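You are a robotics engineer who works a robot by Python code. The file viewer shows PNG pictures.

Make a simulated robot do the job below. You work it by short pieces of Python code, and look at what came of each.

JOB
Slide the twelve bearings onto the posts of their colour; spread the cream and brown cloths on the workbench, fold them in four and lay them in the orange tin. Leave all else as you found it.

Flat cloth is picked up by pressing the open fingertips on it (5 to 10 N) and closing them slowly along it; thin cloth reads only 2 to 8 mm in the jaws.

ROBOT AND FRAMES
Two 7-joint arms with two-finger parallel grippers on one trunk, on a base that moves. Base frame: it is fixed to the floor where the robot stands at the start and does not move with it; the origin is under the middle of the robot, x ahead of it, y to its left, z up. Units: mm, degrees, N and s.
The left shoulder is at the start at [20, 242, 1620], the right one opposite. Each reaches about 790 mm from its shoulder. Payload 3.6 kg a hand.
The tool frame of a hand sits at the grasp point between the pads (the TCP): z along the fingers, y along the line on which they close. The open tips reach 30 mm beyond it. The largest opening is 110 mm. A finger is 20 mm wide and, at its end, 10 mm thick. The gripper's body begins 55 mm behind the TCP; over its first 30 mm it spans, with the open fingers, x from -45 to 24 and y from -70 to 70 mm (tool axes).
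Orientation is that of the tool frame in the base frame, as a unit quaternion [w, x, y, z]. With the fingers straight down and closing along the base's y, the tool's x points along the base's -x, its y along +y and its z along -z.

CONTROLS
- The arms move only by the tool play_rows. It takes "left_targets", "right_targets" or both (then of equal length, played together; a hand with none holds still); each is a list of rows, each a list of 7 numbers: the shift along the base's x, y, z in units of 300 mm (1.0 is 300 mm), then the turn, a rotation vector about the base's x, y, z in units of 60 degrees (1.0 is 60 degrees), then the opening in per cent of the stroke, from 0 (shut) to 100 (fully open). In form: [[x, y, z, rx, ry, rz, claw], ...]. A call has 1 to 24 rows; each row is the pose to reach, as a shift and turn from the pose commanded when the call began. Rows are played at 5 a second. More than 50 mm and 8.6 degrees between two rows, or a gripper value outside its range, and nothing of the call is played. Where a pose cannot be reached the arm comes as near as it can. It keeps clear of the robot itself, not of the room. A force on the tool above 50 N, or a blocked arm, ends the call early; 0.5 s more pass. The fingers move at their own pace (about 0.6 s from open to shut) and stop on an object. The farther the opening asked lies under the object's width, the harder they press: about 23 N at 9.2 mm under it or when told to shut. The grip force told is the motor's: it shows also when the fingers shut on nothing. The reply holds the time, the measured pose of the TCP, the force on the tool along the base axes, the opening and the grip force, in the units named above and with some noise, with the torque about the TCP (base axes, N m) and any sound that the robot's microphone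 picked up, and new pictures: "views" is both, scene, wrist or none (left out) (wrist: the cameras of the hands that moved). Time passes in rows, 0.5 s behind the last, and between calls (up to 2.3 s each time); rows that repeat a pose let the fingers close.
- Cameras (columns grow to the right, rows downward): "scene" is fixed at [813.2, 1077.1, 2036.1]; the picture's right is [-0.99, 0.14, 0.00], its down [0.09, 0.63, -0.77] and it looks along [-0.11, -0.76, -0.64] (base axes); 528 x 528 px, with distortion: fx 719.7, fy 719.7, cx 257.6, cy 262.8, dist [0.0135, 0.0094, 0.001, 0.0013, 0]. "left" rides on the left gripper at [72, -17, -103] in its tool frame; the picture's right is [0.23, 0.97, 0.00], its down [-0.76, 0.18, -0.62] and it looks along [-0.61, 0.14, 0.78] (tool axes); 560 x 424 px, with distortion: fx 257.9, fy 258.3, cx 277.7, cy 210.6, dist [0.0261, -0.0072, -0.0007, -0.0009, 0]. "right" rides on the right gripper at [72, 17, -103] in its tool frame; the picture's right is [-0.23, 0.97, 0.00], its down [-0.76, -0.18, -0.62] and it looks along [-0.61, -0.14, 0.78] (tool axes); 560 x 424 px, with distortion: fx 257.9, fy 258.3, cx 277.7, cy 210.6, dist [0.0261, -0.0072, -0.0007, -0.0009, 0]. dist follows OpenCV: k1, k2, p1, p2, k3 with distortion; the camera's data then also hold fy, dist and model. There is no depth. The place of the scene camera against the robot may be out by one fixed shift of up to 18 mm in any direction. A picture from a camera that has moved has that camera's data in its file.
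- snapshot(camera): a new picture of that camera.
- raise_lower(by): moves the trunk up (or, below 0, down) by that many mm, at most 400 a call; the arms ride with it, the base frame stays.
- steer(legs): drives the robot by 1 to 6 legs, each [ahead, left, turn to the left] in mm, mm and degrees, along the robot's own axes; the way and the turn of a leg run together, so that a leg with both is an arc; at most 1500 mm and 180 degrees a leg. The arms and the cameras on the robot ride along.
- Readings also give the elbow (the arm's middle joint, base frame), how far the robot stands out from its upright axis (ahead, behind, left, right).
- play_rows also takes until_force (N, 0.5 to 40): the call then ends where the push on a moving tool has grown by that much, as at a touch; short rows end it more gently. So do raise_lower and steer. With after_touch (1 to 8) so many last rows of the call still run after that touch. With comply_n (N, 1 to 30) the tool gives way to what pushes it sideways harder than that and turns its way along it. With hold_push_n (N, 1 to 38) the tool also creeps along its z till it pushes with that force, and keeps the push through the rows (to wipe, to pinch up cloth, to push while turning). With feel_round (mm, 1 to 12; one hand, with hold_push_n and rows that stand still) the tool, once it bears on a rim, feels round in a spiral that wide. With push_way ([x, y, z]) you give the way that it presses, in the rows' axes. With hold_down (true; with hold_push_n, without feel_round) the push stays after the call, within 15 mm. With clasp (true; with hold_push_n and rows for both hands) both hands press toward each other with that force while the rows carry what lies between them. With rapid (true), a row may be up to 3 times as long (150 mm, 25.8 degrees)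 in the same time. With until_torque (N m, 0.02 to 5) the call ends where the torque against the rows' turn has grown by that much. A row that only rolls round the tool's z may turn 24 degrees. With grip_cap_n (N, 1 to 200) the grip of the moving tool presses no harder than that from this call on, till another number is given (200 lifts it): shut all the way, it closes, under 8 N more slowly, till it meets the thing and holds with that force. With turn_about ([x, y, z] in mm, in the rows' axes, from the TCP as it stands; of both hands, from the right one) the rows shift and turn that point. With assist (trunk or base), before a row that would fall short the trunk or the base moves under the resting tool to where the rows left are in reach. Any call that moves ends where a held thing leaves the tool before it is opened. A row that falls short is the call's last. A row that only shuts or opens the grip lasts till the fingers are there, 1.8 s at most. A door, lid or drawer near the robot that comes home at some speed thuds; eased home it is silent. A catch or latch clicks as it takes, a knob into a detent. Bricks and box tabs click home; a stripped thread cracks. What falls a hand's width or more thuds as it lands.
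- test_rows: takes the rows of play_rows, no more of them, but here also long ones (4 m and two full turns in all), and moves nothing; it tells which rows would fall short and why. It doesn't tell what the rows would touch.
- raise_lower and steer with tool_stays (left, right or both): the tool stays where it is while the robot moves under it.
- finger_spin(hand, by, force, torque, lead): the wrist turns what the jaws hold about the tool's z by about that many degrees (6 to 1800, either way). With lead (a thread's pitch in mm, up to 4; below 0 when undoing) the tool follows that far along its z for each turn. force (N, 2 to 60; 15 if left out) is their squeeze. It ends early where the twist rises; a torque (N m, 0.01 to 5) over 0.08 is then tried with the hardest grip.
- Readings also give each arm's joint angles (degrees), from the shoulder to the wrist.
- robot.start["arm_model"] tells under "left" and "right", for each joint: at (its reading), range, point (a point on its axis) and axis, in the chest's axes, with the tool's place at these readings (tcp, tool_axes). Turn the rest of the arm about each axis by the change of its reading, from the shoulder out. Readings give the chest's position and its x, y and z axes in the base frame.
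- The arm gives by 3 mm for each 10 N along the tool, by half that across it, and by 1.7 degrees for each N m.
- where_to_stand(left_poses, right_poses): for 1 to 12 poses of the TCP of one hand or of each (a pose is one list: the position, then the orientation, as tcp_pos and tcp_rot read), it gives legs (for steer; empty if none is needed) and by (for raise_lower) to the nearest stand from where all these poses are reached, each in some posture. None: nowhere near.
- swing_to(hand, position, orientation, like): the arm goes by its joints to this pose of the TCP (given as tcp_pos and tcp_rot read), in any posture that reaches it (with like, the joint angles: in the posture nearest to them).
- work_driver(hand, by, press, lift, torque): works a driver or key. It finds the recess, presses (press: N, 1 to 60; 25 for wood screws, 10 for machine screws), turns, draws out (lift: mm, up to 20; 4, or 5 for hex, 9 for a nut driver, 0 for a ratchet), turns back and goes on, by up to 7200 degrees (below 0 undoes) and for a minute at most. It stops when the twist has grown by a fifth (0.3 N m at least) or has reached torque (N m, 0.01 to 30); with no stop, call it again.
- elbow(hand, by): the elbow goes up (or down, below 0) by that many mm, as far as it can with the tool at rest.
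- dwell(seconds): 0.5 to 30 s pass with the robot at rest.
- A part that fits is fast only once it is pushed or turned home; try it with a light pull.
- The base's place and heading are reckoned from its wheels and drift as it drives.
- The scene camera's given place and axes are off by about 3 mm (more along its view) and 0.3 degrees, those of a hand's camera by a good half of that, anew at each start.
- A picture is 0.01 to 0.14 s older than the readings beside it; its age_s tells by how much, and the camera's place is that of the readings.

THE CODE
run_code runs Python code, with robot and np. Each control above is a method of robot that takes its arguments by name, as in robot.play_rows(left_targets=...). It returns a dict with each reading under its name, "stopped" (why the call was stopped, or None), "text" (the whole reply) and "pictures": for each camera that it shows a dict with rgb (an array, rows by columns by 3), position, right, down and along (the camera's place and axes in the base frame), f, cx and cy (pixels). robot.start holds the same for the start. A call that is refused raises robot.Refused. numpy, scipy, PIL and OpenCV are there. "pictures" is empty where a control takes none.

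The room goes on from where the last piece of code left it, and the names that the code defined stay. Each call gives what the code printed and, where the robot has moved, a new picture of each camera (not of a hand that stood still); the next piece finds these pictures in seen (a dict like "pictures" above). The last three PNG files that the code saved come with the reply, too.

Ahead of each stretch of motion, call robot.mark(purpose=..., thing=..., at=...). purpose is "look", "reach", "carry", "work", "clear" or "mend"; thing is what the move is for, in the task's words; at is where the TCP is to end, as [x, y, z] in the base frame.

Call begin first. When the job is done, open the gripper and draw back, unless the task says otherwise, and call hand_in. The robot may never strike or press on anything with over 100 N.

Request:
begin()

```text
The code runs in /workdir/runs/start0.
clock: 0.0
left_tcp_pos: [285.9, 20.9, 1118.8]
left_tcp_rot: [0.002, 0.002, 1.0, 0.003]
left_force: [0.0, 0.0, 0.0]
left_moment: [0.0, 0.0, 0.0]
left_width: 110.0
left_gripper_force: 0.1
left_joint angles: [4.5, -2.5, -40.8, 90.2, 40.0, -117.2, 80.0]
left_elbow: [66.0, 209.1, 1311.9]
right_tcp_pos: [304.1, -281.6, 1094.4]
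right_tcp_rot: [0.003, 0.004, 1.0, -0.002]
right_force: [0.0, 0.0, 0.0]
right_moment: [0.0, 0.0, 0.0]
right_width: 110.0
right_gripper_force: 0.1
right_joint angles: [-6.4, 10.7, -3.1, 97.4, 45.3, -109.4, 40.1]
right_elbow: [15.2, -298.1, 1311.9]
trunk travel left (down, up): [-733.0, 30.0]
robot x, y, heading: [-0.5, 0.3, -0.2]
stands out: [360.0, 270.0, 300.0, 350.0]
chest position: [0.3, -0.1, 1619.9]
chest axes: [[1.0, 0.0, -0.0004], [0.0, 1.0, 0.0001], [0.0004, -0.0001, 1.0]]
at 0 s; pictures: scene, right, left
```

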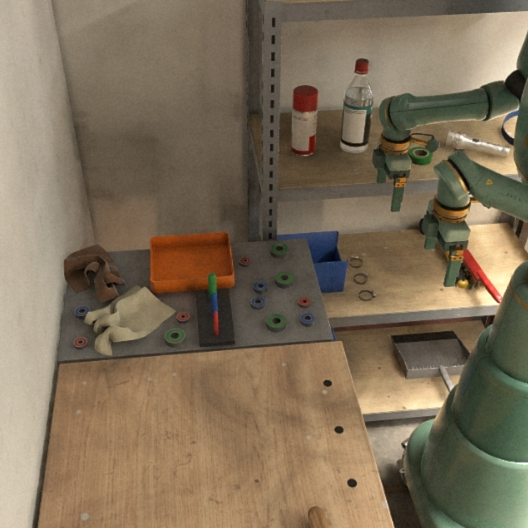

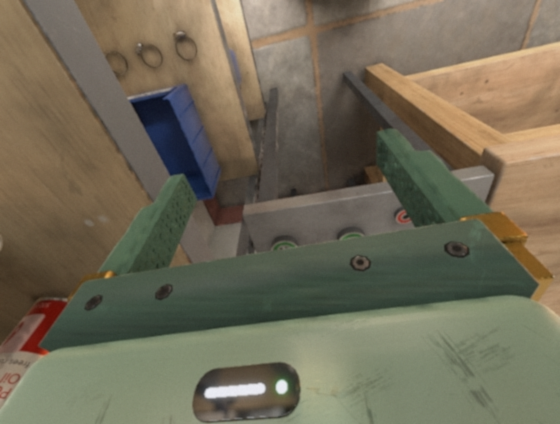

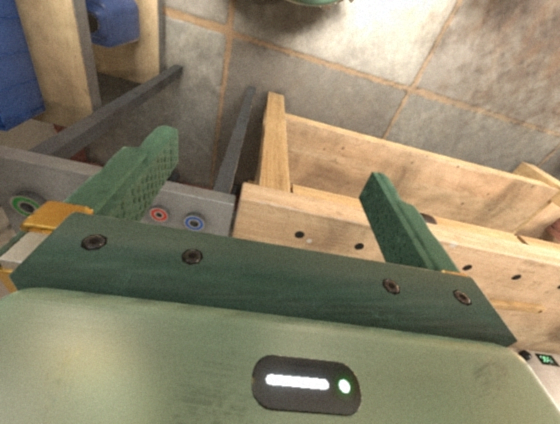

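```python
import numpy as np, cv2, json
from PIL import Image
S=robot.start
print(S.keys())
for k,v in S['pictures'].items():
    print(k,{a:(b if a!='rgb' else b.shape) for a,b in v.items()})
print(S['arm_model'])
print(S['text'])
def save(img,name,box=None,k=3):
    im=Image.fromarray(img)
    if box: im=im.crop(box)
    im=im.resize((int(im.width*k),int(im.height*k)),Image.BICUBIC); im.save(name)
save(S['pictures']['scene']['rgb'],'a.png',(40,210,360,380),5)
save(S['pictures']['scene']['rgb'],'b.png',None,2.5)
import os;print(os.getcwd(),os.listdir('.'))
```

```text
dict_keys(['stopped', 'text', 'clock', 'left_tcp_pos', 'left_tcp_rot', 'left_force', 'left_moment', 'left_width', 'left_gripper_force', 'left_joint angles', 'left_elbow', 'right_tcp_pos', 'right_tcp_rot', 'right_force', 'right_moment', 'right_width', 'right_gripper_force', 'right_joint angles', 'right_elbow', 'trunk travel left (down, up)', 'robot x, y, heading', 'stands out', 'chest position', 'chest axes', 'pictures', 'arm_model'])
scene {'position': array([ 813.2, 1077.1, 2036.1]), 'right': array([-0.9899,  0.1416,  0.    ]), 'down': array([ 0.0907,  0.6344, -0.7677]), 'along': array([-0.1087, -0.76  , -0.6408]), 'f': 719.7, 'cx': 257.6, 'cy': 262.8, 'fy': 719.7, 'dist': array([0.0135, 0.0094, 0.001 , 0.0013, 0.    ]), 'model': 'radial', 'age_s': 0.065, 'rgb': (528, 528, 3)}
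right {'position': array([ 231.3, -264.2, 1196.8]), 'right': array([ 0.2339,  0.9722, -0.    ]), 'down': array([ 0.7567, -0.1821,  0.6279]), 'along': array([ 0.6105, -0.1469, -0.7783]), 'f': 257.9, 'cx': 277.7, 'cy': 210.6, 'fy': 258.3, 'dist': array([ 0.0261, -0.0072, -0.0007, -0.0009,  0.    ]), 'model': 'radial', 'age_s': 0.039, 'rgb': (424, 560, 3)}
left {'position': array([ 213.3,    3.4, 1221.7]), 'right': array([-0.2231,  0.9748,  0.0067]), 'down': array([0.7607, 0.1699, 0.6264]), 'along': array([ 0.6095,  0.1448, -0.7795]), 'f': 257.9, 'cx': 277.7, 'cy': 210.6, 'fy': 258.3, 'dist': array([ 0.0261, -0.0072, -0.0007, -0.0009,  0.    ]), 'model': 'radial', 'age_s': 0.039, 'rgb': (424, 560, 3)}
{'left': {'at': [4.47, -2.47, -40.82, 90.21, 39.99, -117.15, 79.98], 'range': [[-66.0, 170.0], [-23.0, 147.0], [-147.0, 147.0], [2.0, 144.0], [-164.0, 164.0], [-164.0, 164.0], [-172.0, 172.0]], 'point': [[19.7, 173.8, 0.2], [19.7, 241.9, 0.2], [27.0, 237.8, -93.0], [66.0, 209.4, -308.0], [137.6, 147.8, -328.6], [284.9, 20.0, -310.8], [285.1, 20.3, -365.8]], 'axis': [[0.0, -1.0, 0.0001], [0.9969, 0.0, 0.0782], [-0.0781, 0.0432, 0.996], [-0.6543, -0.756, -0.0186], [-0.7519, 0.653, -0.0909], [-0.8551, -0.1496, 0.4963], [-0.0035, -0.0058, 1.0]], 'slides': [False, False, False, False, False, False, False], 'tcp': [285.6, 21.1, -500.8], 'tool_axes': [[-1.0, 0.0047, -0.0035], [0.0046, 1.0, 0.0058], [0.0035, 0.0058, -1.0]]}, 'right': {'at': [-6.37, 10.68, -3.11, 97.36, 45.3, -109.41, 40.06], 'range': [[-66.0, 170.0], [-23.0, 147.0], [-147.0, 147.0], [2.0, 144.0], [-164.0, 164.0], [-164.0, 164.0], [-172.0, 172.0]], 'point': [[19.7, -173.5, 0.3], [19.7, -241.5, 0.3], [9.5, -258.9, -91.1], [14.6, -297.8, -307.9], [107.1, -295.9, -336.1], [302.3, -280.9, -335.0], [302.7, -281.1, -390.0]],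 'axis': [[0.0, -1.0, 0.0001], [-0.9939, 0.0, 0.1107], [-0.1088, -0.1854, -0.9766], [0.0744, -0.9812, 0.1779], [0.997, 0.0766, 0.0056], [0.5557, -0.6683, -0.4944], [0.0068, -0.003, -1.0]], 'slides': [False, False, False, False, False, False, False], 'tcp': [303.6, -281.5, -525.0], 'tool_axes': [[-1.0, 0.0074, -0.0068], [0.0074, 1.0, -0.0029], [0.0068, -0.003, -1.0]]}}
clock: 0.0
left_tcp_pos: [285.9, 20.9, 1118.8]
left_tcp_rot: [0.002, 0.002, 1.0, 0.003]
left_force: [0.0, 0.0, 0.0]
left_moment: [0.0, 0.0, 0.0]
left_width: 110.0
left_gripper_force: 0.1
left_joint angles: [4.5, -2.5, -40.8, 90.2, 40.0, -117.2, 80.0]
left_elbow: [66.0, 209.1, 1311.9]
right_tcp_pos: [304.1, -281.6, 1094.4]
right_tcp_rot: [0.003, 0.004, 1.0, -0.002]
right_force: [0.0, 0.0, 0.0]
right_moment: [0.0, 0.0, 0.0]
right_width: 110.0
right_gripper_force: 0.1
right_joint angles: [-6.4, 10.7, -3.1, 97.4, 45.3, -109.4, 40.1]
right_elbow: [15.2, -298.1, 1311.9]
trunk travel left (down, up): [-733.0, 30.0]
robot x, y, heading: [-0.5, 0.3, -0.2]
stands out: [360.0, 270.0, 300.0, 350.0]
chest position: [0.3, -0.1, 1619.9]
chest axes: [[1.0, 0.0, -0.0004], [0.0, 1.0, 0.0001], [0.0004, -0.0001, 1.0]]
/workdir/runs/start0 ['now.json', '.link', '.new', 'a.png', '.mark', '.shown', 'printed.txt', 'pics', 'b.png']
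at 0 s; pictures: a.png, b.png
```

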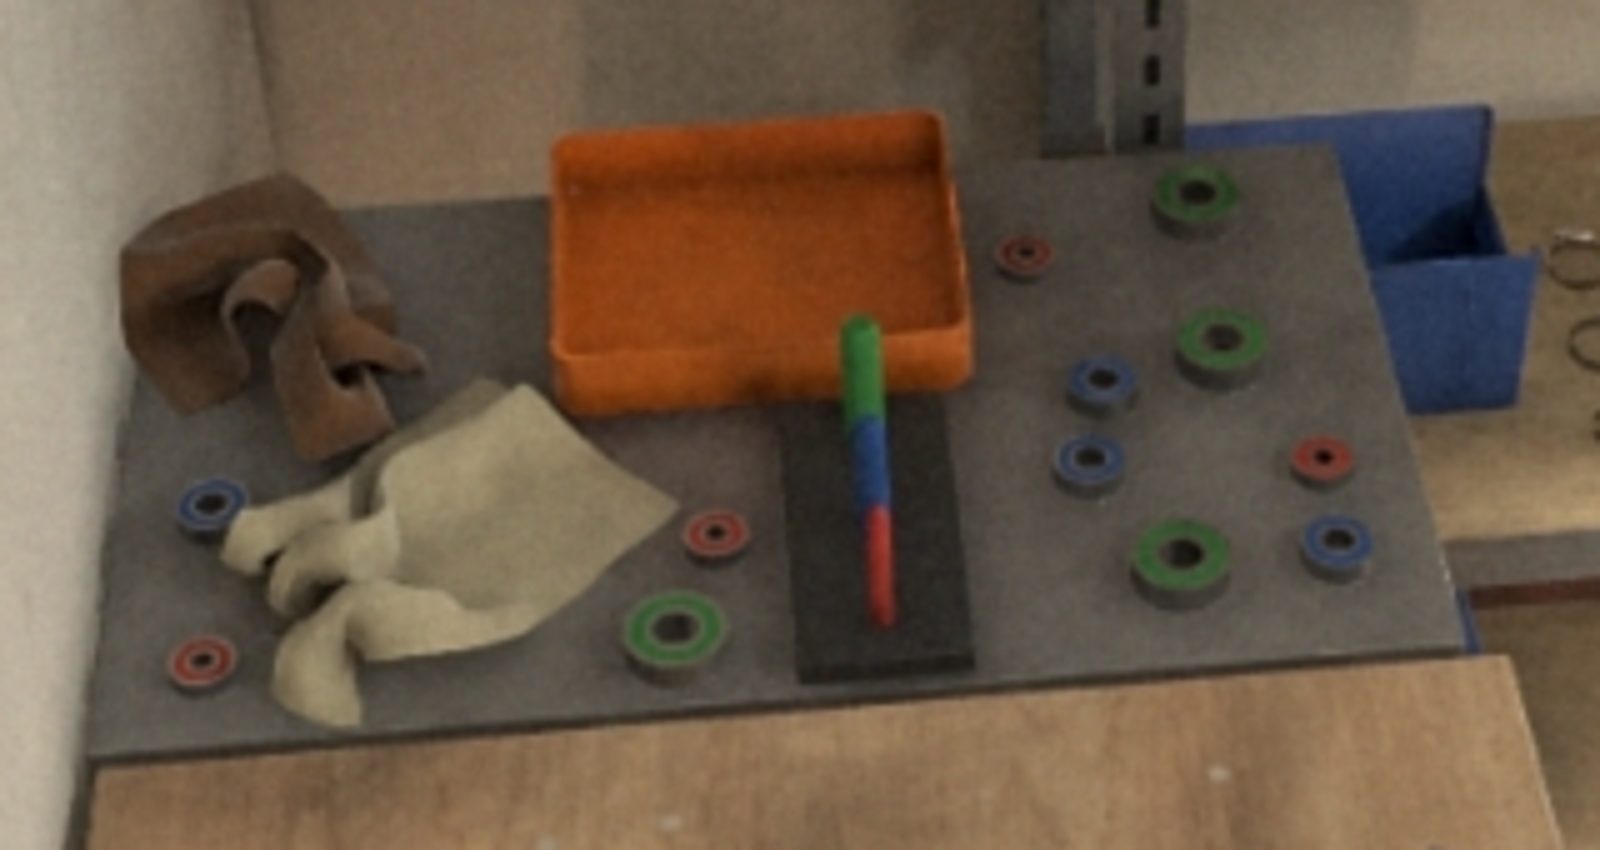

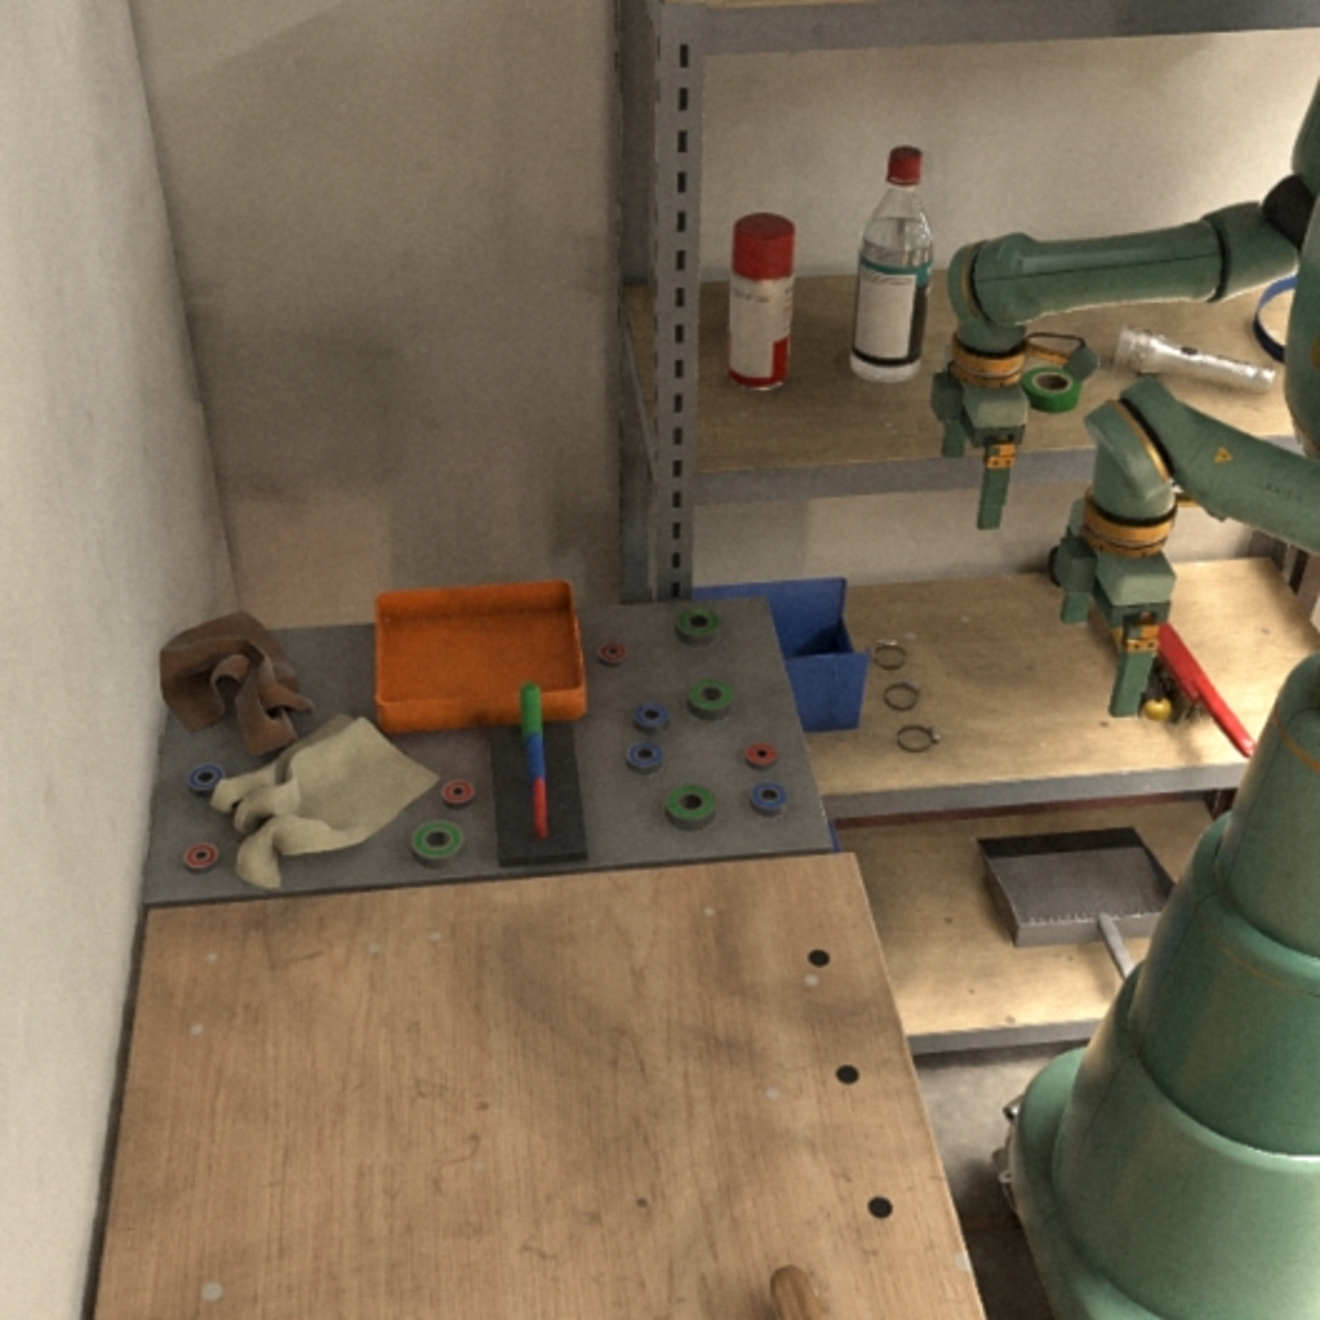

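```python
from scipy.spatial.transform import Rotation as Rot
from scipy.optimize import least_squares
def snap(cam,n=1):
    ims=[];
    for i in range(n):
        r=robot.snapshot(camera=cam); p=r['pictures'][cam]; ims.append(p['rgb'].astype(float))
    p=dict(p); p['rgb']=np.clip(np.mean(ims,0)+.5,0,255).astype(np.uint8); p['r']={k:v for k,v in r.items() if k!='pictures'}
    return p
def KD(p): return np.array([[p['f'],0,p['cx']],[0,p['fy'],p['cy']],[0,0,1.]]),np.array(p['dist'],float)
def RC(p):
    R=np.array([p['right'],p['down'],p['along']],float)
    u,s,vt=np.linalg.svd(R); return u@vt
def ray(p,uv):
    K,D=KD(p); n=cv2.undistortPoints(np.array(uv,float).reshape(-1,1,2),K,D).reshape(-1,2)
    d=np.c_[n,np.ones(len(n))]@RC(p); d/=np.linalg.norm(d,axis=1)[:,None]
    return d[0] if np.ndim(uv)==1 else d
def onz(p,uv,z):
    d=ray(p,uv); o=np.array(p['position'])
    if d.ndim==1: return o+d*(z-o[2])/d[2]
    return o+d*((z-o[2])/d[:,2])[:,None]
def proj(p,X):
    K,D=KD(p); X=np.array(X,float); Y=(X.reshape(-1,3)-p['position'])@RC(p).T
    uv=cv2.projectPoints(Y,np.zeros(3),np.zeros(3),K,D)[0].reshape(-1,2)
    return uv[0] if X.ndim==1 else uv
def tri(obs):
    A=np.zeros((3,3));b=np.zeros(3)
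    for p,uv in obs:
        d=ray(p,uv);M=np.eye(3)-np.outer(d,d);A+=M;b+=M@p['position']
    X=np.linalg.solve(A,b)
    return X,[np.round(proj(p,X)-uv,1) for p,uv in obs]
np.set_printoptions(precision=1,suppress=True,linewidth=160)
sc0=snap('scene',12); l0=snap('left',5); r0=snap('right',5)
print(sc0['r']['text'])
save(sc0['rgb'],'a.png',(40,210,360,380),5)
save(l0['rgb'],'b.png',None,2.5);save(r0['rgb'],'c.png',None,2.5)
```

```text
taken
at 0 s; pictures: a.png, b.png, c.png
```

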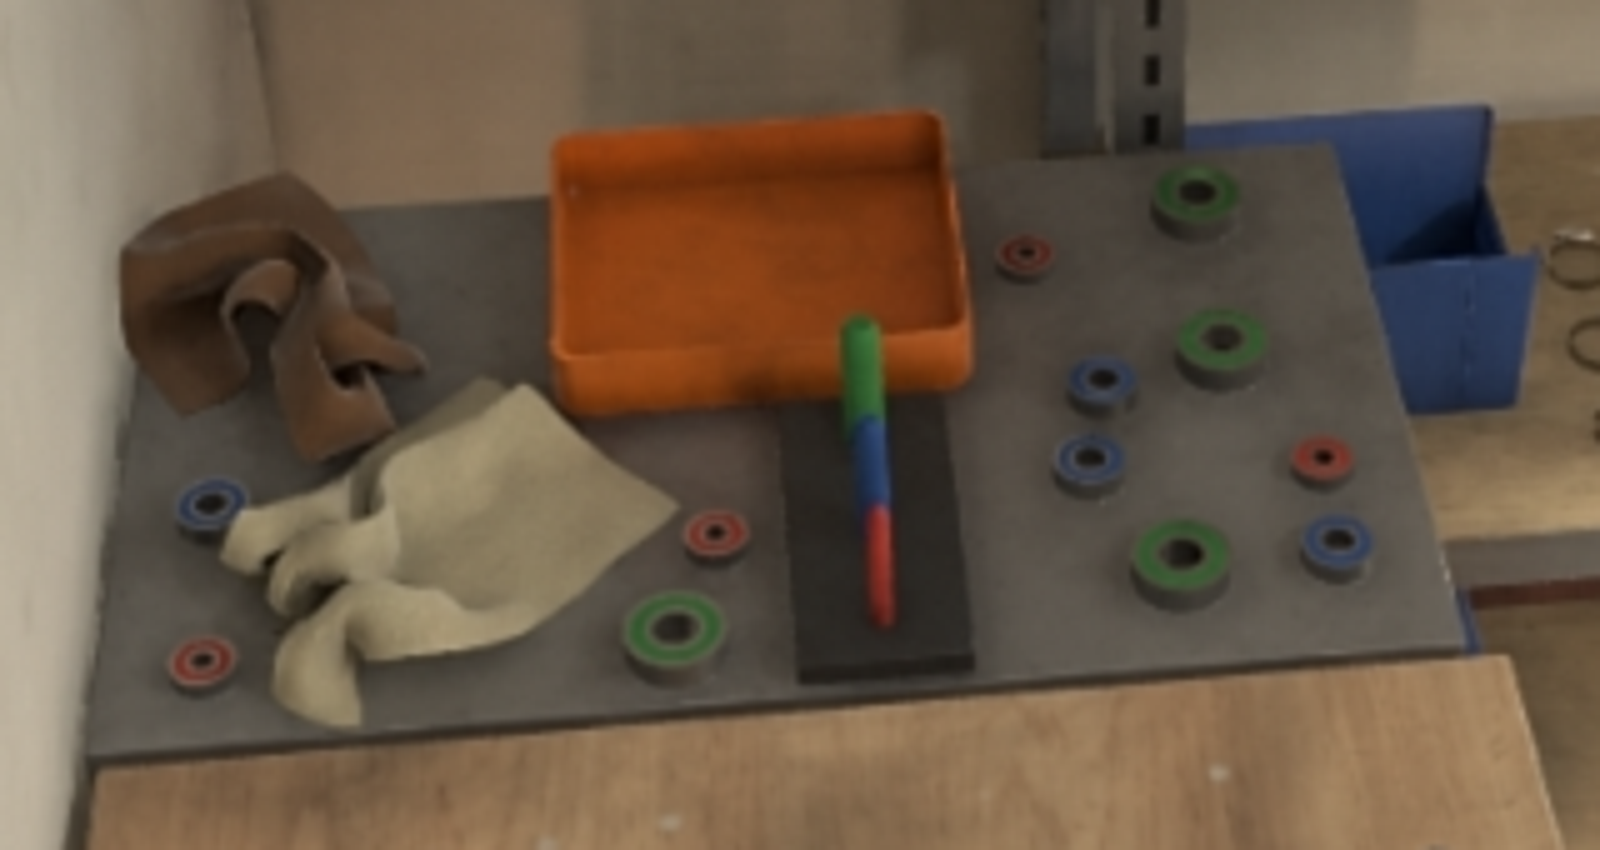

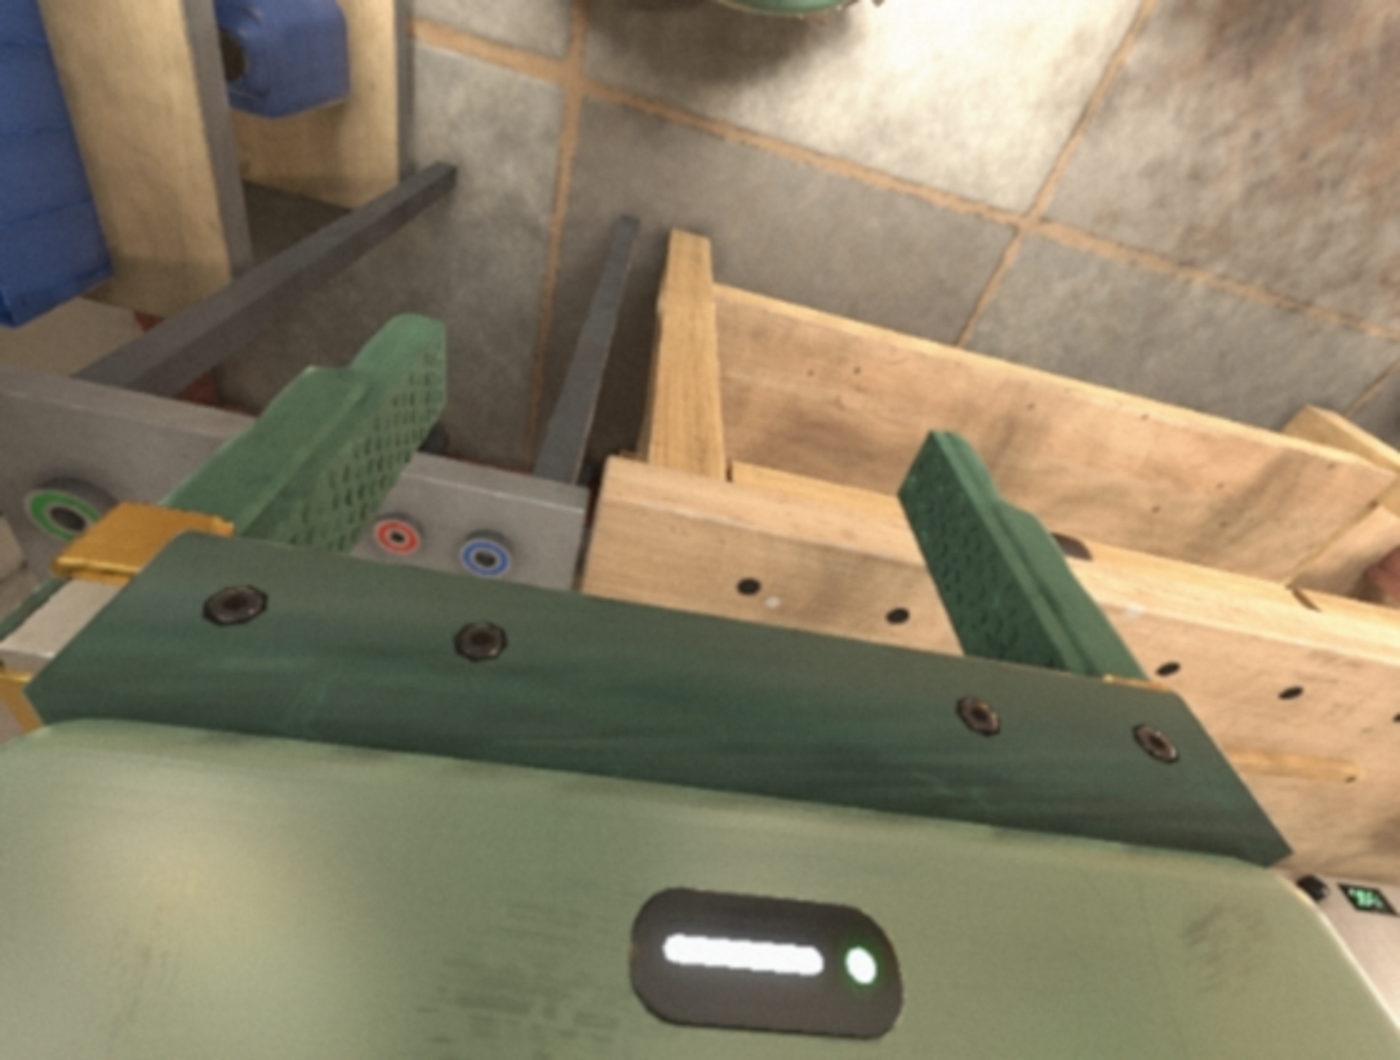

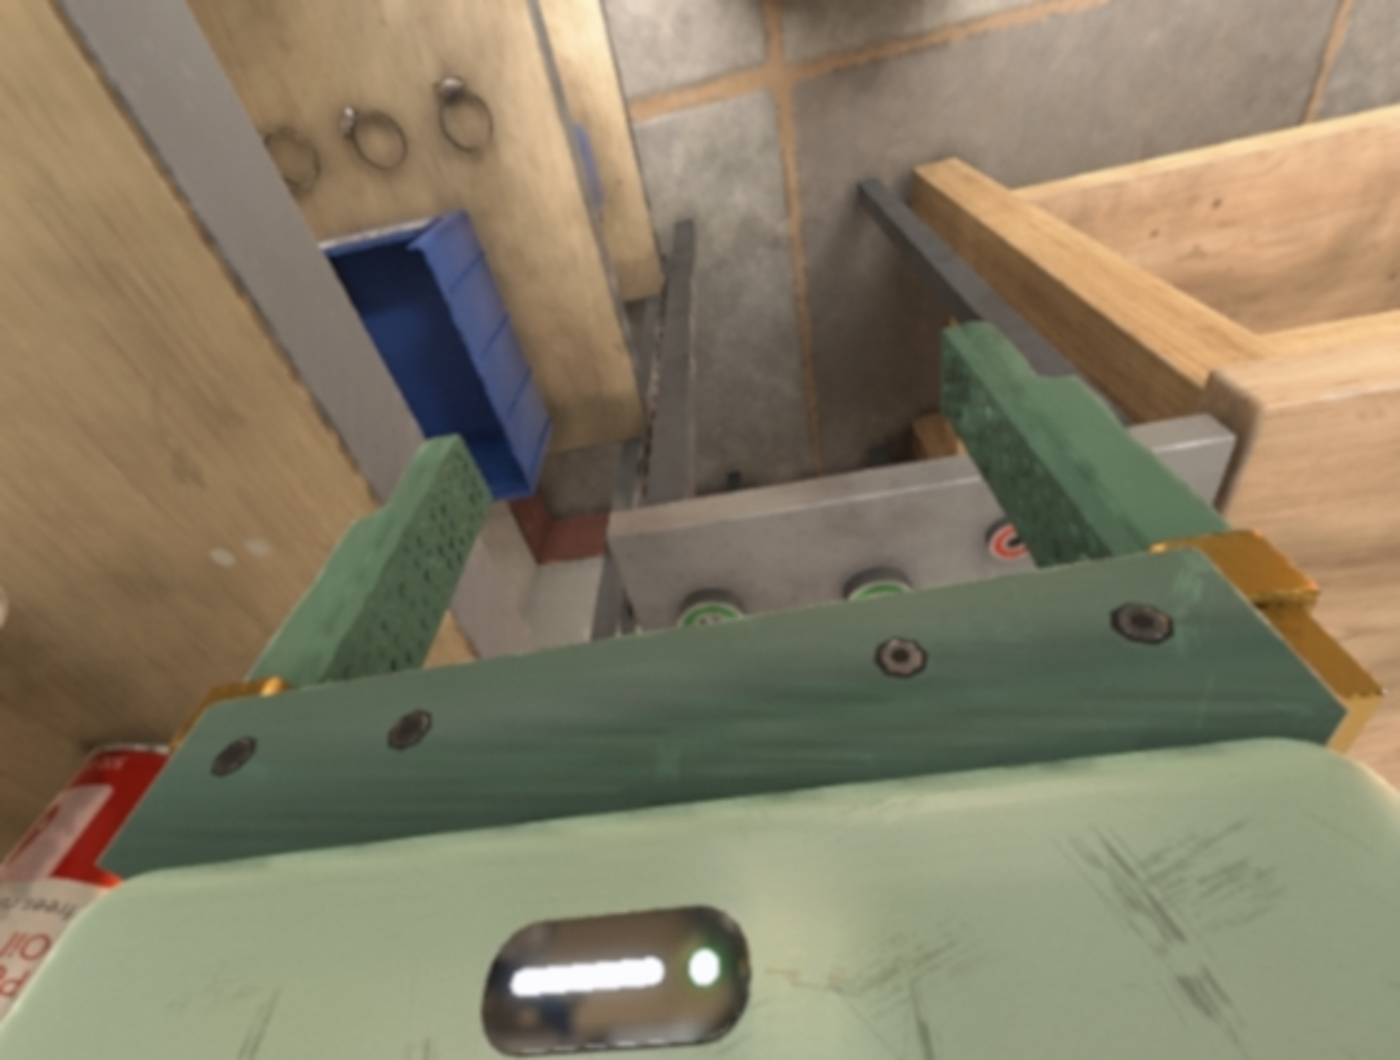

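```python
def A5(x,y): return np.array([40+x/5-.5,210+y/5-.5])
def Z(x,y,k=2.5): return np.array([x/k-.5,y/k-.5])
print('red',tri([(sc0,A5(1323,457)),(l0,Z(397,537))]))
print('red',tri([(sc0,A5(1323,457)),(l0,Z(397,537)),(r0,Z(1013,541))]))
print('red',tri([(l0,Z(397,537)),(r0,Z(1013,541))]))
print('blue',tri([(sc0,A5(1337,540)),(l0,Z(486,558))]))
print('green',tri([(sc0,A5(1196,191)),(l0,Z(67,517))]))
print('hole1',tri([(sc0,Z(819,958)),(l0,Z(749,586))]))
print('hole2',tri([(sc0,Z(848,1074)),(l0,Z(898,615))]))
print('bench corner',tri([(sc0,A5(1509,656)),(l0,Z(600,487)),(r0,Z(1262,405))]))
print('tbl corner',tri([(sc0,A5(1463,645)),(l0,Z(587,513)),(r0,Z(1234,440))]))
print('tbl corner2',tri([(sc0,A5(1333,143)),(r0,Z(609,538))]))
```

```text
red (array([ 529.4, -129.6,  886.3]), [array([0.5, 1. ]), array([-1.4,  0.9])])
red (array([ 530.4, -130.8,  885.9]), [array([0. , 0.8]), array([-2. ,  1.1]), array([ 0.7, -1. ])])
red (array([ 534.8, -130. ,  880.5]), [array([-0.3,  1.1]), array([-0.2, -1.2])])
blue (array([533.9, -71.2, 888.7]), [array([0.8, 1.2]), array([-1.6,  1.1])])
green (array([ 556.6, -332.3,  887.4]), [array([0.3, 1.2]), array([-2.4,  0.9])])
hole1 (array([527.5, 116. , 880.4]), [array([0.9, 0.8]), array([-1.1,  0.9])])
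hole2 (array([530.7, 234.9, 881.5]), [array([0.9, 0.6]), array([-0.9,  0.7])])
bench corner (array([469.4,  -2.8, 875.3]), [array([0.6, 0.8]), array([-1.6,  2.2]), array([ 0.2, -1.9])])
tbl corner (array([489.8, -10.2, 876.8]), [array([0.1, 1. ]), array([-2.4,  1.2]), array([ 1.9, -1.5])])
tbl corner2 (array([ 476.7, -380.3,  877.1]), [array([-0.1, -0.2]), array([ 0.2, -0.3])])
at 0 s; pictures: none, as the robot has not moved
```

```python
def ortho(p,z,x0,x1,y0,y1,k=2,grid=50,name=None,pts=None):
    # picture up = +x, picture left = +y
    ys=np.arange(y1,y0,-1/k); xs=np.arange(x1,x0,-1/k)
    Y,X=np.meshgrid(ys,xs); P=np.stack([X,Y,np.full_like(X,z)],-1).reshape(-1,3)
    C=(P-p['position'])@RC(p).T
    K,D=KD(p); a=C[:,0]/C[:,2]; b=C[:,1]/C[:,2]; r2=a*a+b*b
    f=1+D[0]*r2+D[1]*r2*r2
    u=K[0,0]*(a*f+2*D[2]*a*b+D[3]*(r2+2*a*a))+K[0,2]; v=K[1,1]*(b*f+D[2]*(r2+2*b*b)+2*D[3]*a*b)+K[1,2]
    bad=(C[:,2]<=1)|(r2>3.5); u[bad]=-10
    im=cv2.remap(p['rgb'],u.reshape(X.shape).astype(np.float32),v.reshape(X.shape).astype(np.float32),cv2.INTER_CUBIC)
    im=np.ascontiguousarray(im)
    if grid:
        ov=im.copy()
        for x in np.arange(np.ceil(x0/grid)*grid,x1,grid):
            r=int(round((x1-x)*k)); cv2.line(ov,(0,r),(im.shape[1],r),(255,255,0),1)
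        for y in np.arange(np.ceil(y0/grid)*grid,y1,grid):
            c=int(round((y1-y)*k)); cv2.line(ov,(c,0),(c,im.shape[0]),(255,255,0),1)
        im=cv2.addWeighted(im,.72,ov,.28,0)
        for x in np.arange(np.ceil(x0/grid)*grid,x1,grid):
            r=int(round((x1-x)*k)); cv2.putText(im,str(int(x)),(2,r-2),0,.45,(255,255,255),1)
        for y in np.arange(np.ceil(y0/grid)*grid,y1,grid):
            c=int(round((y1-y)*k)); cv2.putText(im,str(int(y)),(c+2,12),0,.45,(255,255,255),1)
    if pts is not None:
        for q in pts: cv2.drawMarker(im,(int(round((y1-q[1])*k)),int(round((x1-q[0])*k))),(255,0,255),0,10,1)
    if name: Image.fromarray(im).save(name)
    return im
ortho(sc0,878,420,1200,-520,560,1.4,50,'a.png')
B={'g1':A5(1196,191),'g2':A5(1221,338),'g3':A5(1181,552),'g4':A5(675,626),
'b1':A5(1103,379),'b2':A5(1090,458),'b3':A5(1337,540),'b4':A5(213,504),
'r1':A5(1025,252),'r2':A5(1323,457),'r3':A5(716,533),'r4':A5(202,659)}
for k,v in B.items(): print(k,onz(sc0,v,888))
for n,v in dict(redbase=A5(883,619),pl1=A5(798,670),pl2=A5(973,654)).items(): print(n,onz(sc0,v,886))
```

```text
g1 [ 556.6 -336.4  888. ]
g2 [ 563.3 -221.8  888. ]
g3 [606.4 -78.2 888. ]
g4 [836.7 -63.8 888. ]
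b1 [ 624.4 -200.2  888. ]
b2 [ 638.5 -146.1  888. ]
b3 [534.7 -75.9 888. ]
b4 [1043.4 -172.7  888. ]
r1 [ 649.3 -300.3  888. ]
r2 [ 530.4 -131.4  888. ]
r3 [ 814.9 -120.5  888. ]
r4 [1043.9  -73.2  888. ]
redbase [744.6 -57.  886. ]
pl1 [784.6 -31.1 886. ]
pl2 [707.3 -29.9 886. ]
at 0 s; pictures: a.png
```

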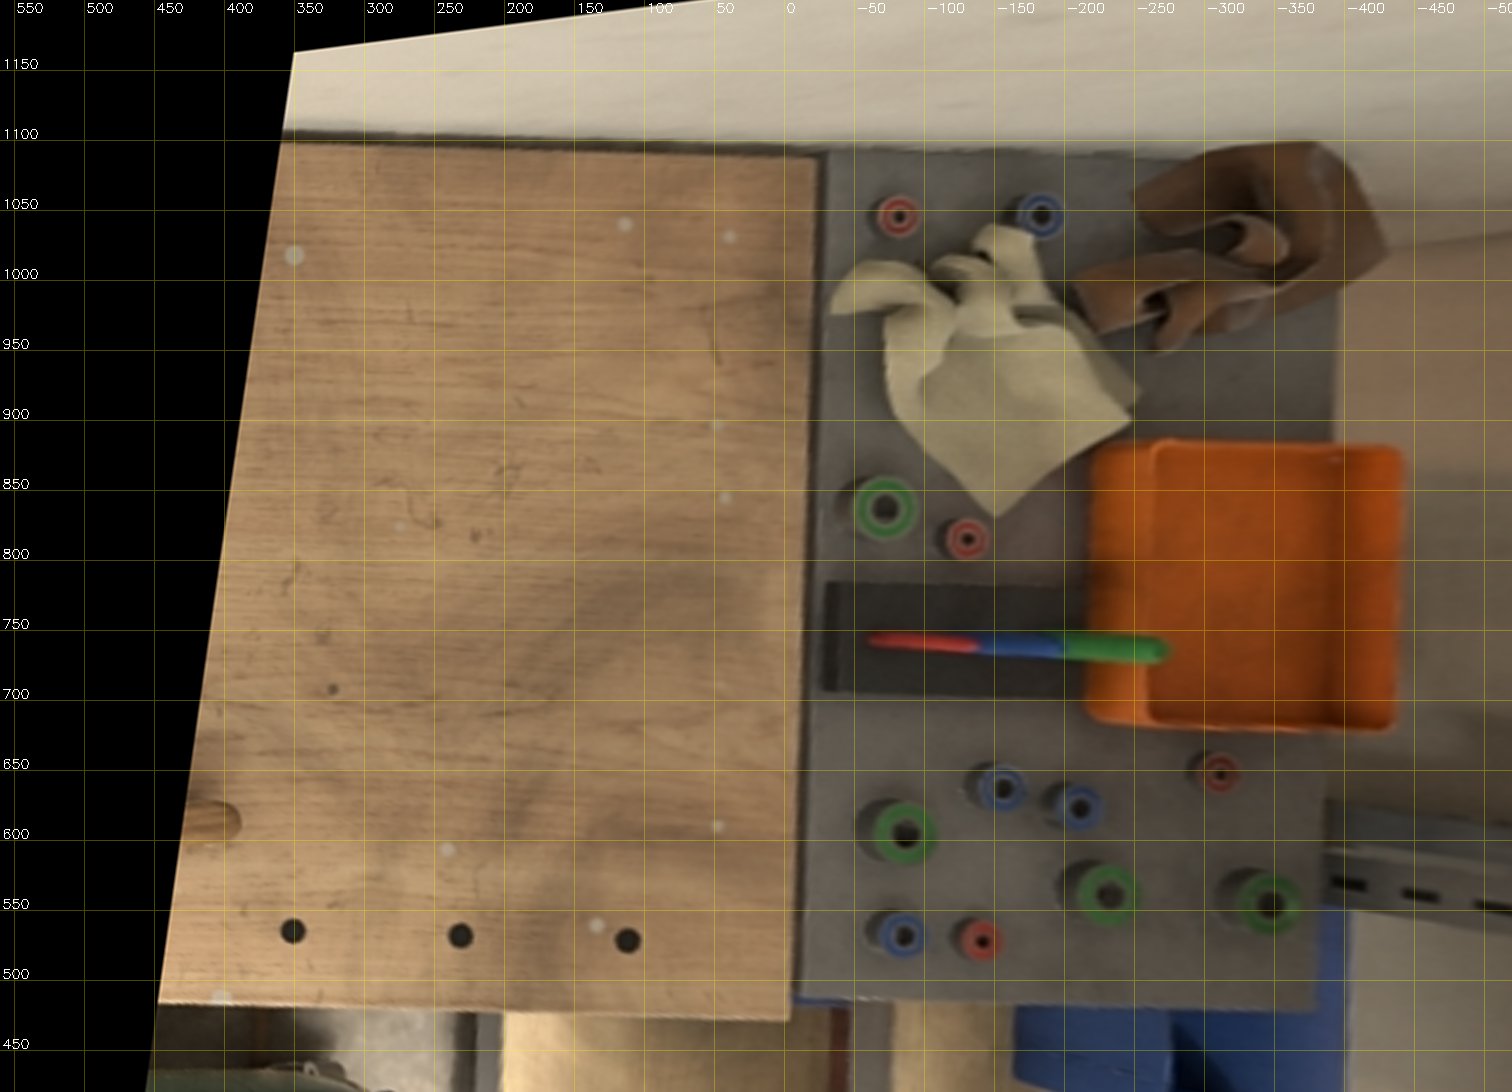

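```python
R0=Rot.from_quat([0,1,0,0])  # xyzw: down, closing along y
def ori(yaw=0,pitch=0,roll=0):
    # pitch>0: fingers point forward (hand leans back to camera side); yaw about vertical applied last
    return Rot.from_euler('z',yaw,degrees=True)*Rot.from_euler('y',-pitch,degrees=True)*Rot.from_euler('x',roll,degrees=True)*R0
def q(R): 
    x=R.as_quat(); return [float(x[3]),float(x[0]),float(x[1]),float(x[2])]
def Rq(w): return Rot.from_quat([w[1],w[2],w[3],w[0]])
def pose(p,R): return [float(a) for a in p]+q(R)
print(ori(0,30).as_matrix().round(2))
for nm,ps in [('near',[pose([600,-200,910],ori())]),('post',[pose([745,-120,980],ori()),pose([745,-120,910],ori())]),('g4',[pose([836,-64,910],ori())]),
   ('far0',[pose([1043,-170,910],ori())]),('far20',[pose([1033,-170,910],ori(0,20))]),('far35',[pose([1026,-170,905],ori(0,35))]),('far50',[pose([1020,-170,900],ori(0,50))])]:
    for h in ['left','right']:
        r=robot.where_to_stand(**{h+'_poses':ps}); print(nm,h,r['text'])
```

```text
[[-0.9  0.   0.5]
 [ 0.   1.   0. ]
 [-0.5  0.  -0.9]]
near left legs: [[225.0, -75.0, 0.0]]
by: -500.0
near right legs: [[75.0, 0.0, 0.0]]
by: -400.0
post left legs: [[225.0, -75.0, 0.0], [0.0, 0.0, -15.0]]
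by: -500.0
post right legs: [[225.0, 75.0, 0.0]]
by: -400.0
g4 left legs: [[225.0, -75.0, 0.0], [0.0, 0.0, -30.0]]
by: -400.0
g4 right legs: [[225.0, 0.0, 0.0], [0.0, 0.0, 15.0]]
by: -500.0
far0 left legs: [[225.0, -75.0, 0.0], [0.0, 0.0, -60.0]]
by: -600.0
far0 right legs: [[225.0, -75.0, 0.0], [0.0, 0.0, 60.0]]
by: -600.0
far20 left legs: [[225.0, -75.0, 0.0], [0.0, 0.0, -60.0]]
by: -600.0
far20 right legs: [[225.0, -75.0, 0.0], [0.0, 0.0, 60.0]]
by: -600.0
far35 left legs: [[225.0, -75.0, 0.0], [0.0, 0.0, -60.0]]
by: -500.0
far35 right legs: [[225.0, 0.0, 0.0], [0.0, 0.0, 30.0]]
by: -500.0
far50 left legs: [[225.0, -75.0, 0.0], [0.0, 0.0, -60.0]]
by: -400.0
far50 right legs: [[150.0, 0.0, 0.0], [0.0, 0.0, 30.0]]
by: -600.0
at 0 s; pictures: scene
```

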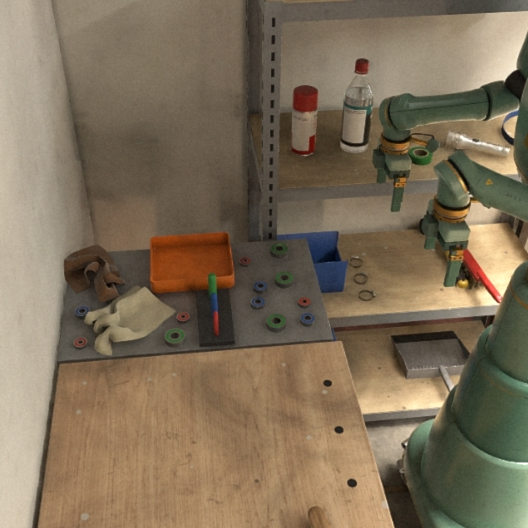

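```python
def line2(pa,ua,pb,ub):
    na=np.cross(ray(pa,ua[0]),ray(pa,ua[1])); out=[]
    for u in ub:
        d=ray(pb,u); t=na@(np.array(pa['position'])-pb['position'])/(na@d); out.append(pb['position']+t*d)
    return np.array(out)
print('mid shelf front top edge',line2(r0,[Z(55,0),Z(375,500)],sc0,[Z(695,473),Z(1290,436)]))
print('low shelf front top edge',line2(r0,[Z(530,0),Z(640,400)],sc0,[Z(830,797),Z(1230,768)]))
print('legs',onz(l0,Z(445,172),0),onz(l0,Z(630,217),0),onz(l0,Z(690,232),0),onz(r0,Z(686,222),0),onz(r0,Z(868,183),0),onz(r0,Z(935,162),0))
for z in (0,50,100,150):print('base edge',z,onz(l0,Z(790,14),z))
print('bench leg 2',onz(l0,Z(1310,407),0))
print('spray',tri([(sc0,Z(760,385)),(r0,Z(130,748))]))
print('bench lower shelf edge', line2(l0,[Z(718,285),Z(1280,430)],r0,[Z(1015,190),Z(1399,110)]))
save(sc0['rgb'],'a.png',(330,200,528,528),4)
```

```text
mid shelf front top edge [[ 549.9 -410.1 1018.9]
 [ -61.6 -378.2 1027. ]]
low shelf front top edge [[ 383.7 -394.8  557. ]
 [ -96.4 -372.2  561.3]]
legs [ 519.  -346.5    0. ] [517.1 -35.7   0. ] [517.4  71.6   0. ] [ 511.2 -348.1    0. ] [524.7 -40.4   0. ] [520.   67.2  -0. ]
base edge 0 [194.9 150.7   0. ]
base edge 50 [195.6 144.7  50. ]
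base edge 100 [196.4 138.7 100. ]
base edge 150 [197.1 132.6 150. ]
bench leg 2 [ 571.8 1418.3    0. ]
spray (array([ 446.4, -598.8, 1007.2]), [array([ 0. , -2.5]), array([ 6. , -4.4])])
bench lower shelf edge [[ 543.1  131.6  167.7]
 [ 886.9 1462.9 -817.7]]
at 0 s; pictures: a.png
```

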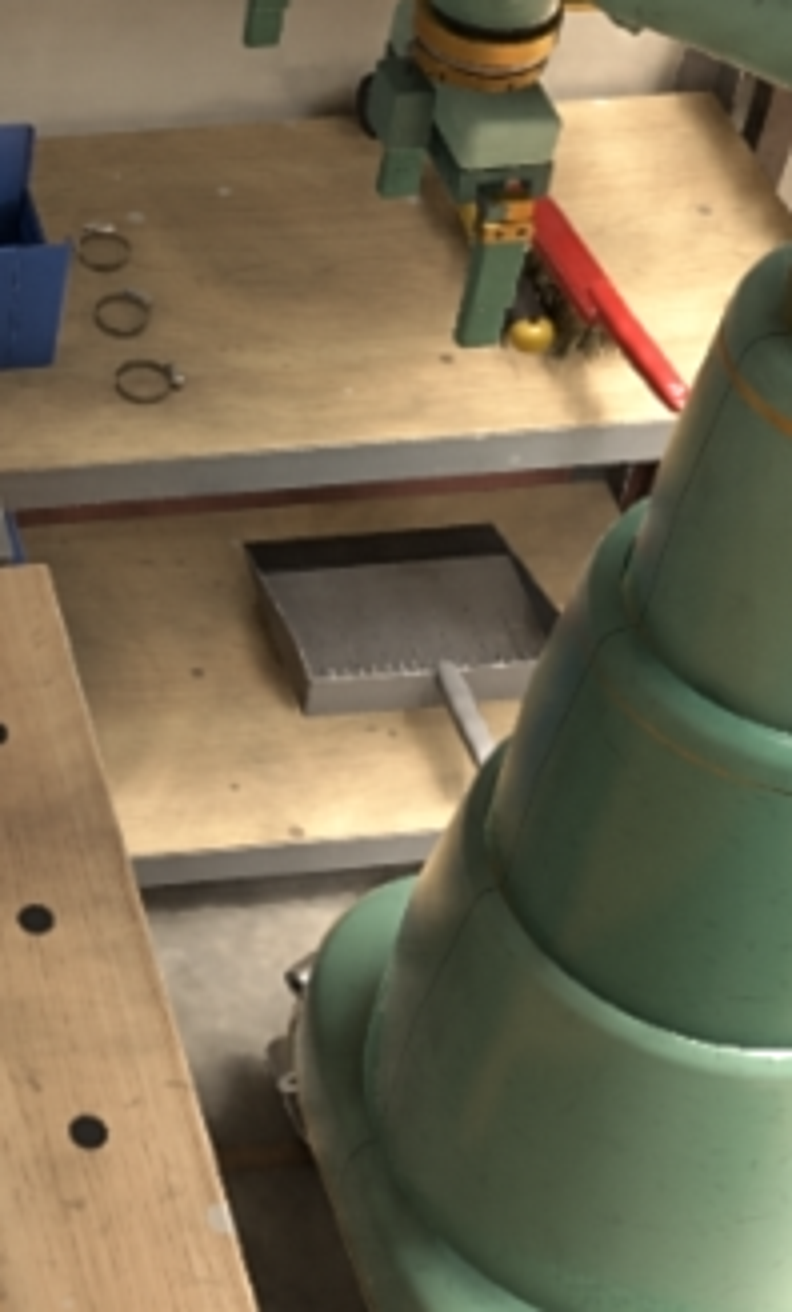

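```python
LAST={}
def upd(r):
    for k,v in r.items():
        if k not in('pictures',): LAST[k]=v
    return r
upd(S)
def arc(dx,dy,th):
    t=np.radians(th)
    if abs(t)<1e-6: return [dx,dy,0]
    V=np.array([[np.sin(t)/t,-(1-np.cos(t))/t],[(1-np.cos(t))/t,np.sin(t)/t]])
    a=np.linalg.solve(V,[dx,dy]); return [float(a[0]),float(a[1]),float(th)]
def steer_to(x,y,h,**kw):
    x0,y0,h0=LAST['robot x, y, heading']; c,s=np.cos(np.radians(h0)),np.sin(np.radians(h0))
    d=np.array([[c,s],[-s,c]])@[x-x0,y-y0]
    return upd(robot.steer(legs=[arc(d[0],d[1],h-h0)],**kw))
robot.mark(purpose='reach',thing='bearings',at=[620,-25,1094])
r=steer_to(212,30,35); print(r['text'])
r1=snap('right',5); save(r1['rgb'],'a.png',None,2.5)
```

```text
clock: 3.3
left_tcp_pos: [430.0, 216.1, 1118.2]
left_tcp_rot: [0.0, -0.308, 0.951, 0.003]
left_force: [0.0, 0.2, 0.2]
left_moment: [-0.01, -0.01, 0.0]
left_width: 110.0
left_gripper_force: 0.1
left_joint angles: [7.6, 0.8, -45.6, 90.2, 44.8, -116.8, 84.7]
left_elbow: [142.9, 258.9, 1313.4]
right_tcp_pos: [623.5, -17.3, 1093.6]
right_tcp_rot: [0.002, -0.307, 0.952, -0.001]
right_force: [0.2, 0.3, 0.2]
right_moment: [-0.05, 0.02, 0.0]
right_width: 110.0
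right_gripper_force: 0.1
right_joint angles: [-6.3, 10.7, -3.1, 97.3, 45.3, -109.5, 40.1]
right_elbow: [398.9, -202.2, 1312.1]
trunk travel left (down, up): [-733.0, 30.0]
robot x, y, heading: [208.8, 31.7, 36.4]
stands out: [360.0, 320.0, 310.0, 350.0]
chest position: [212.3, 31.0, 1619.6]
chest axes: [[0.8073, 0.5902, -0.0016], [-0.5902, 0.8073, -0.0003], [0.0012, 0.0012, 1.0]]
at 3 s; pictures: scene, right, left, a.png
```

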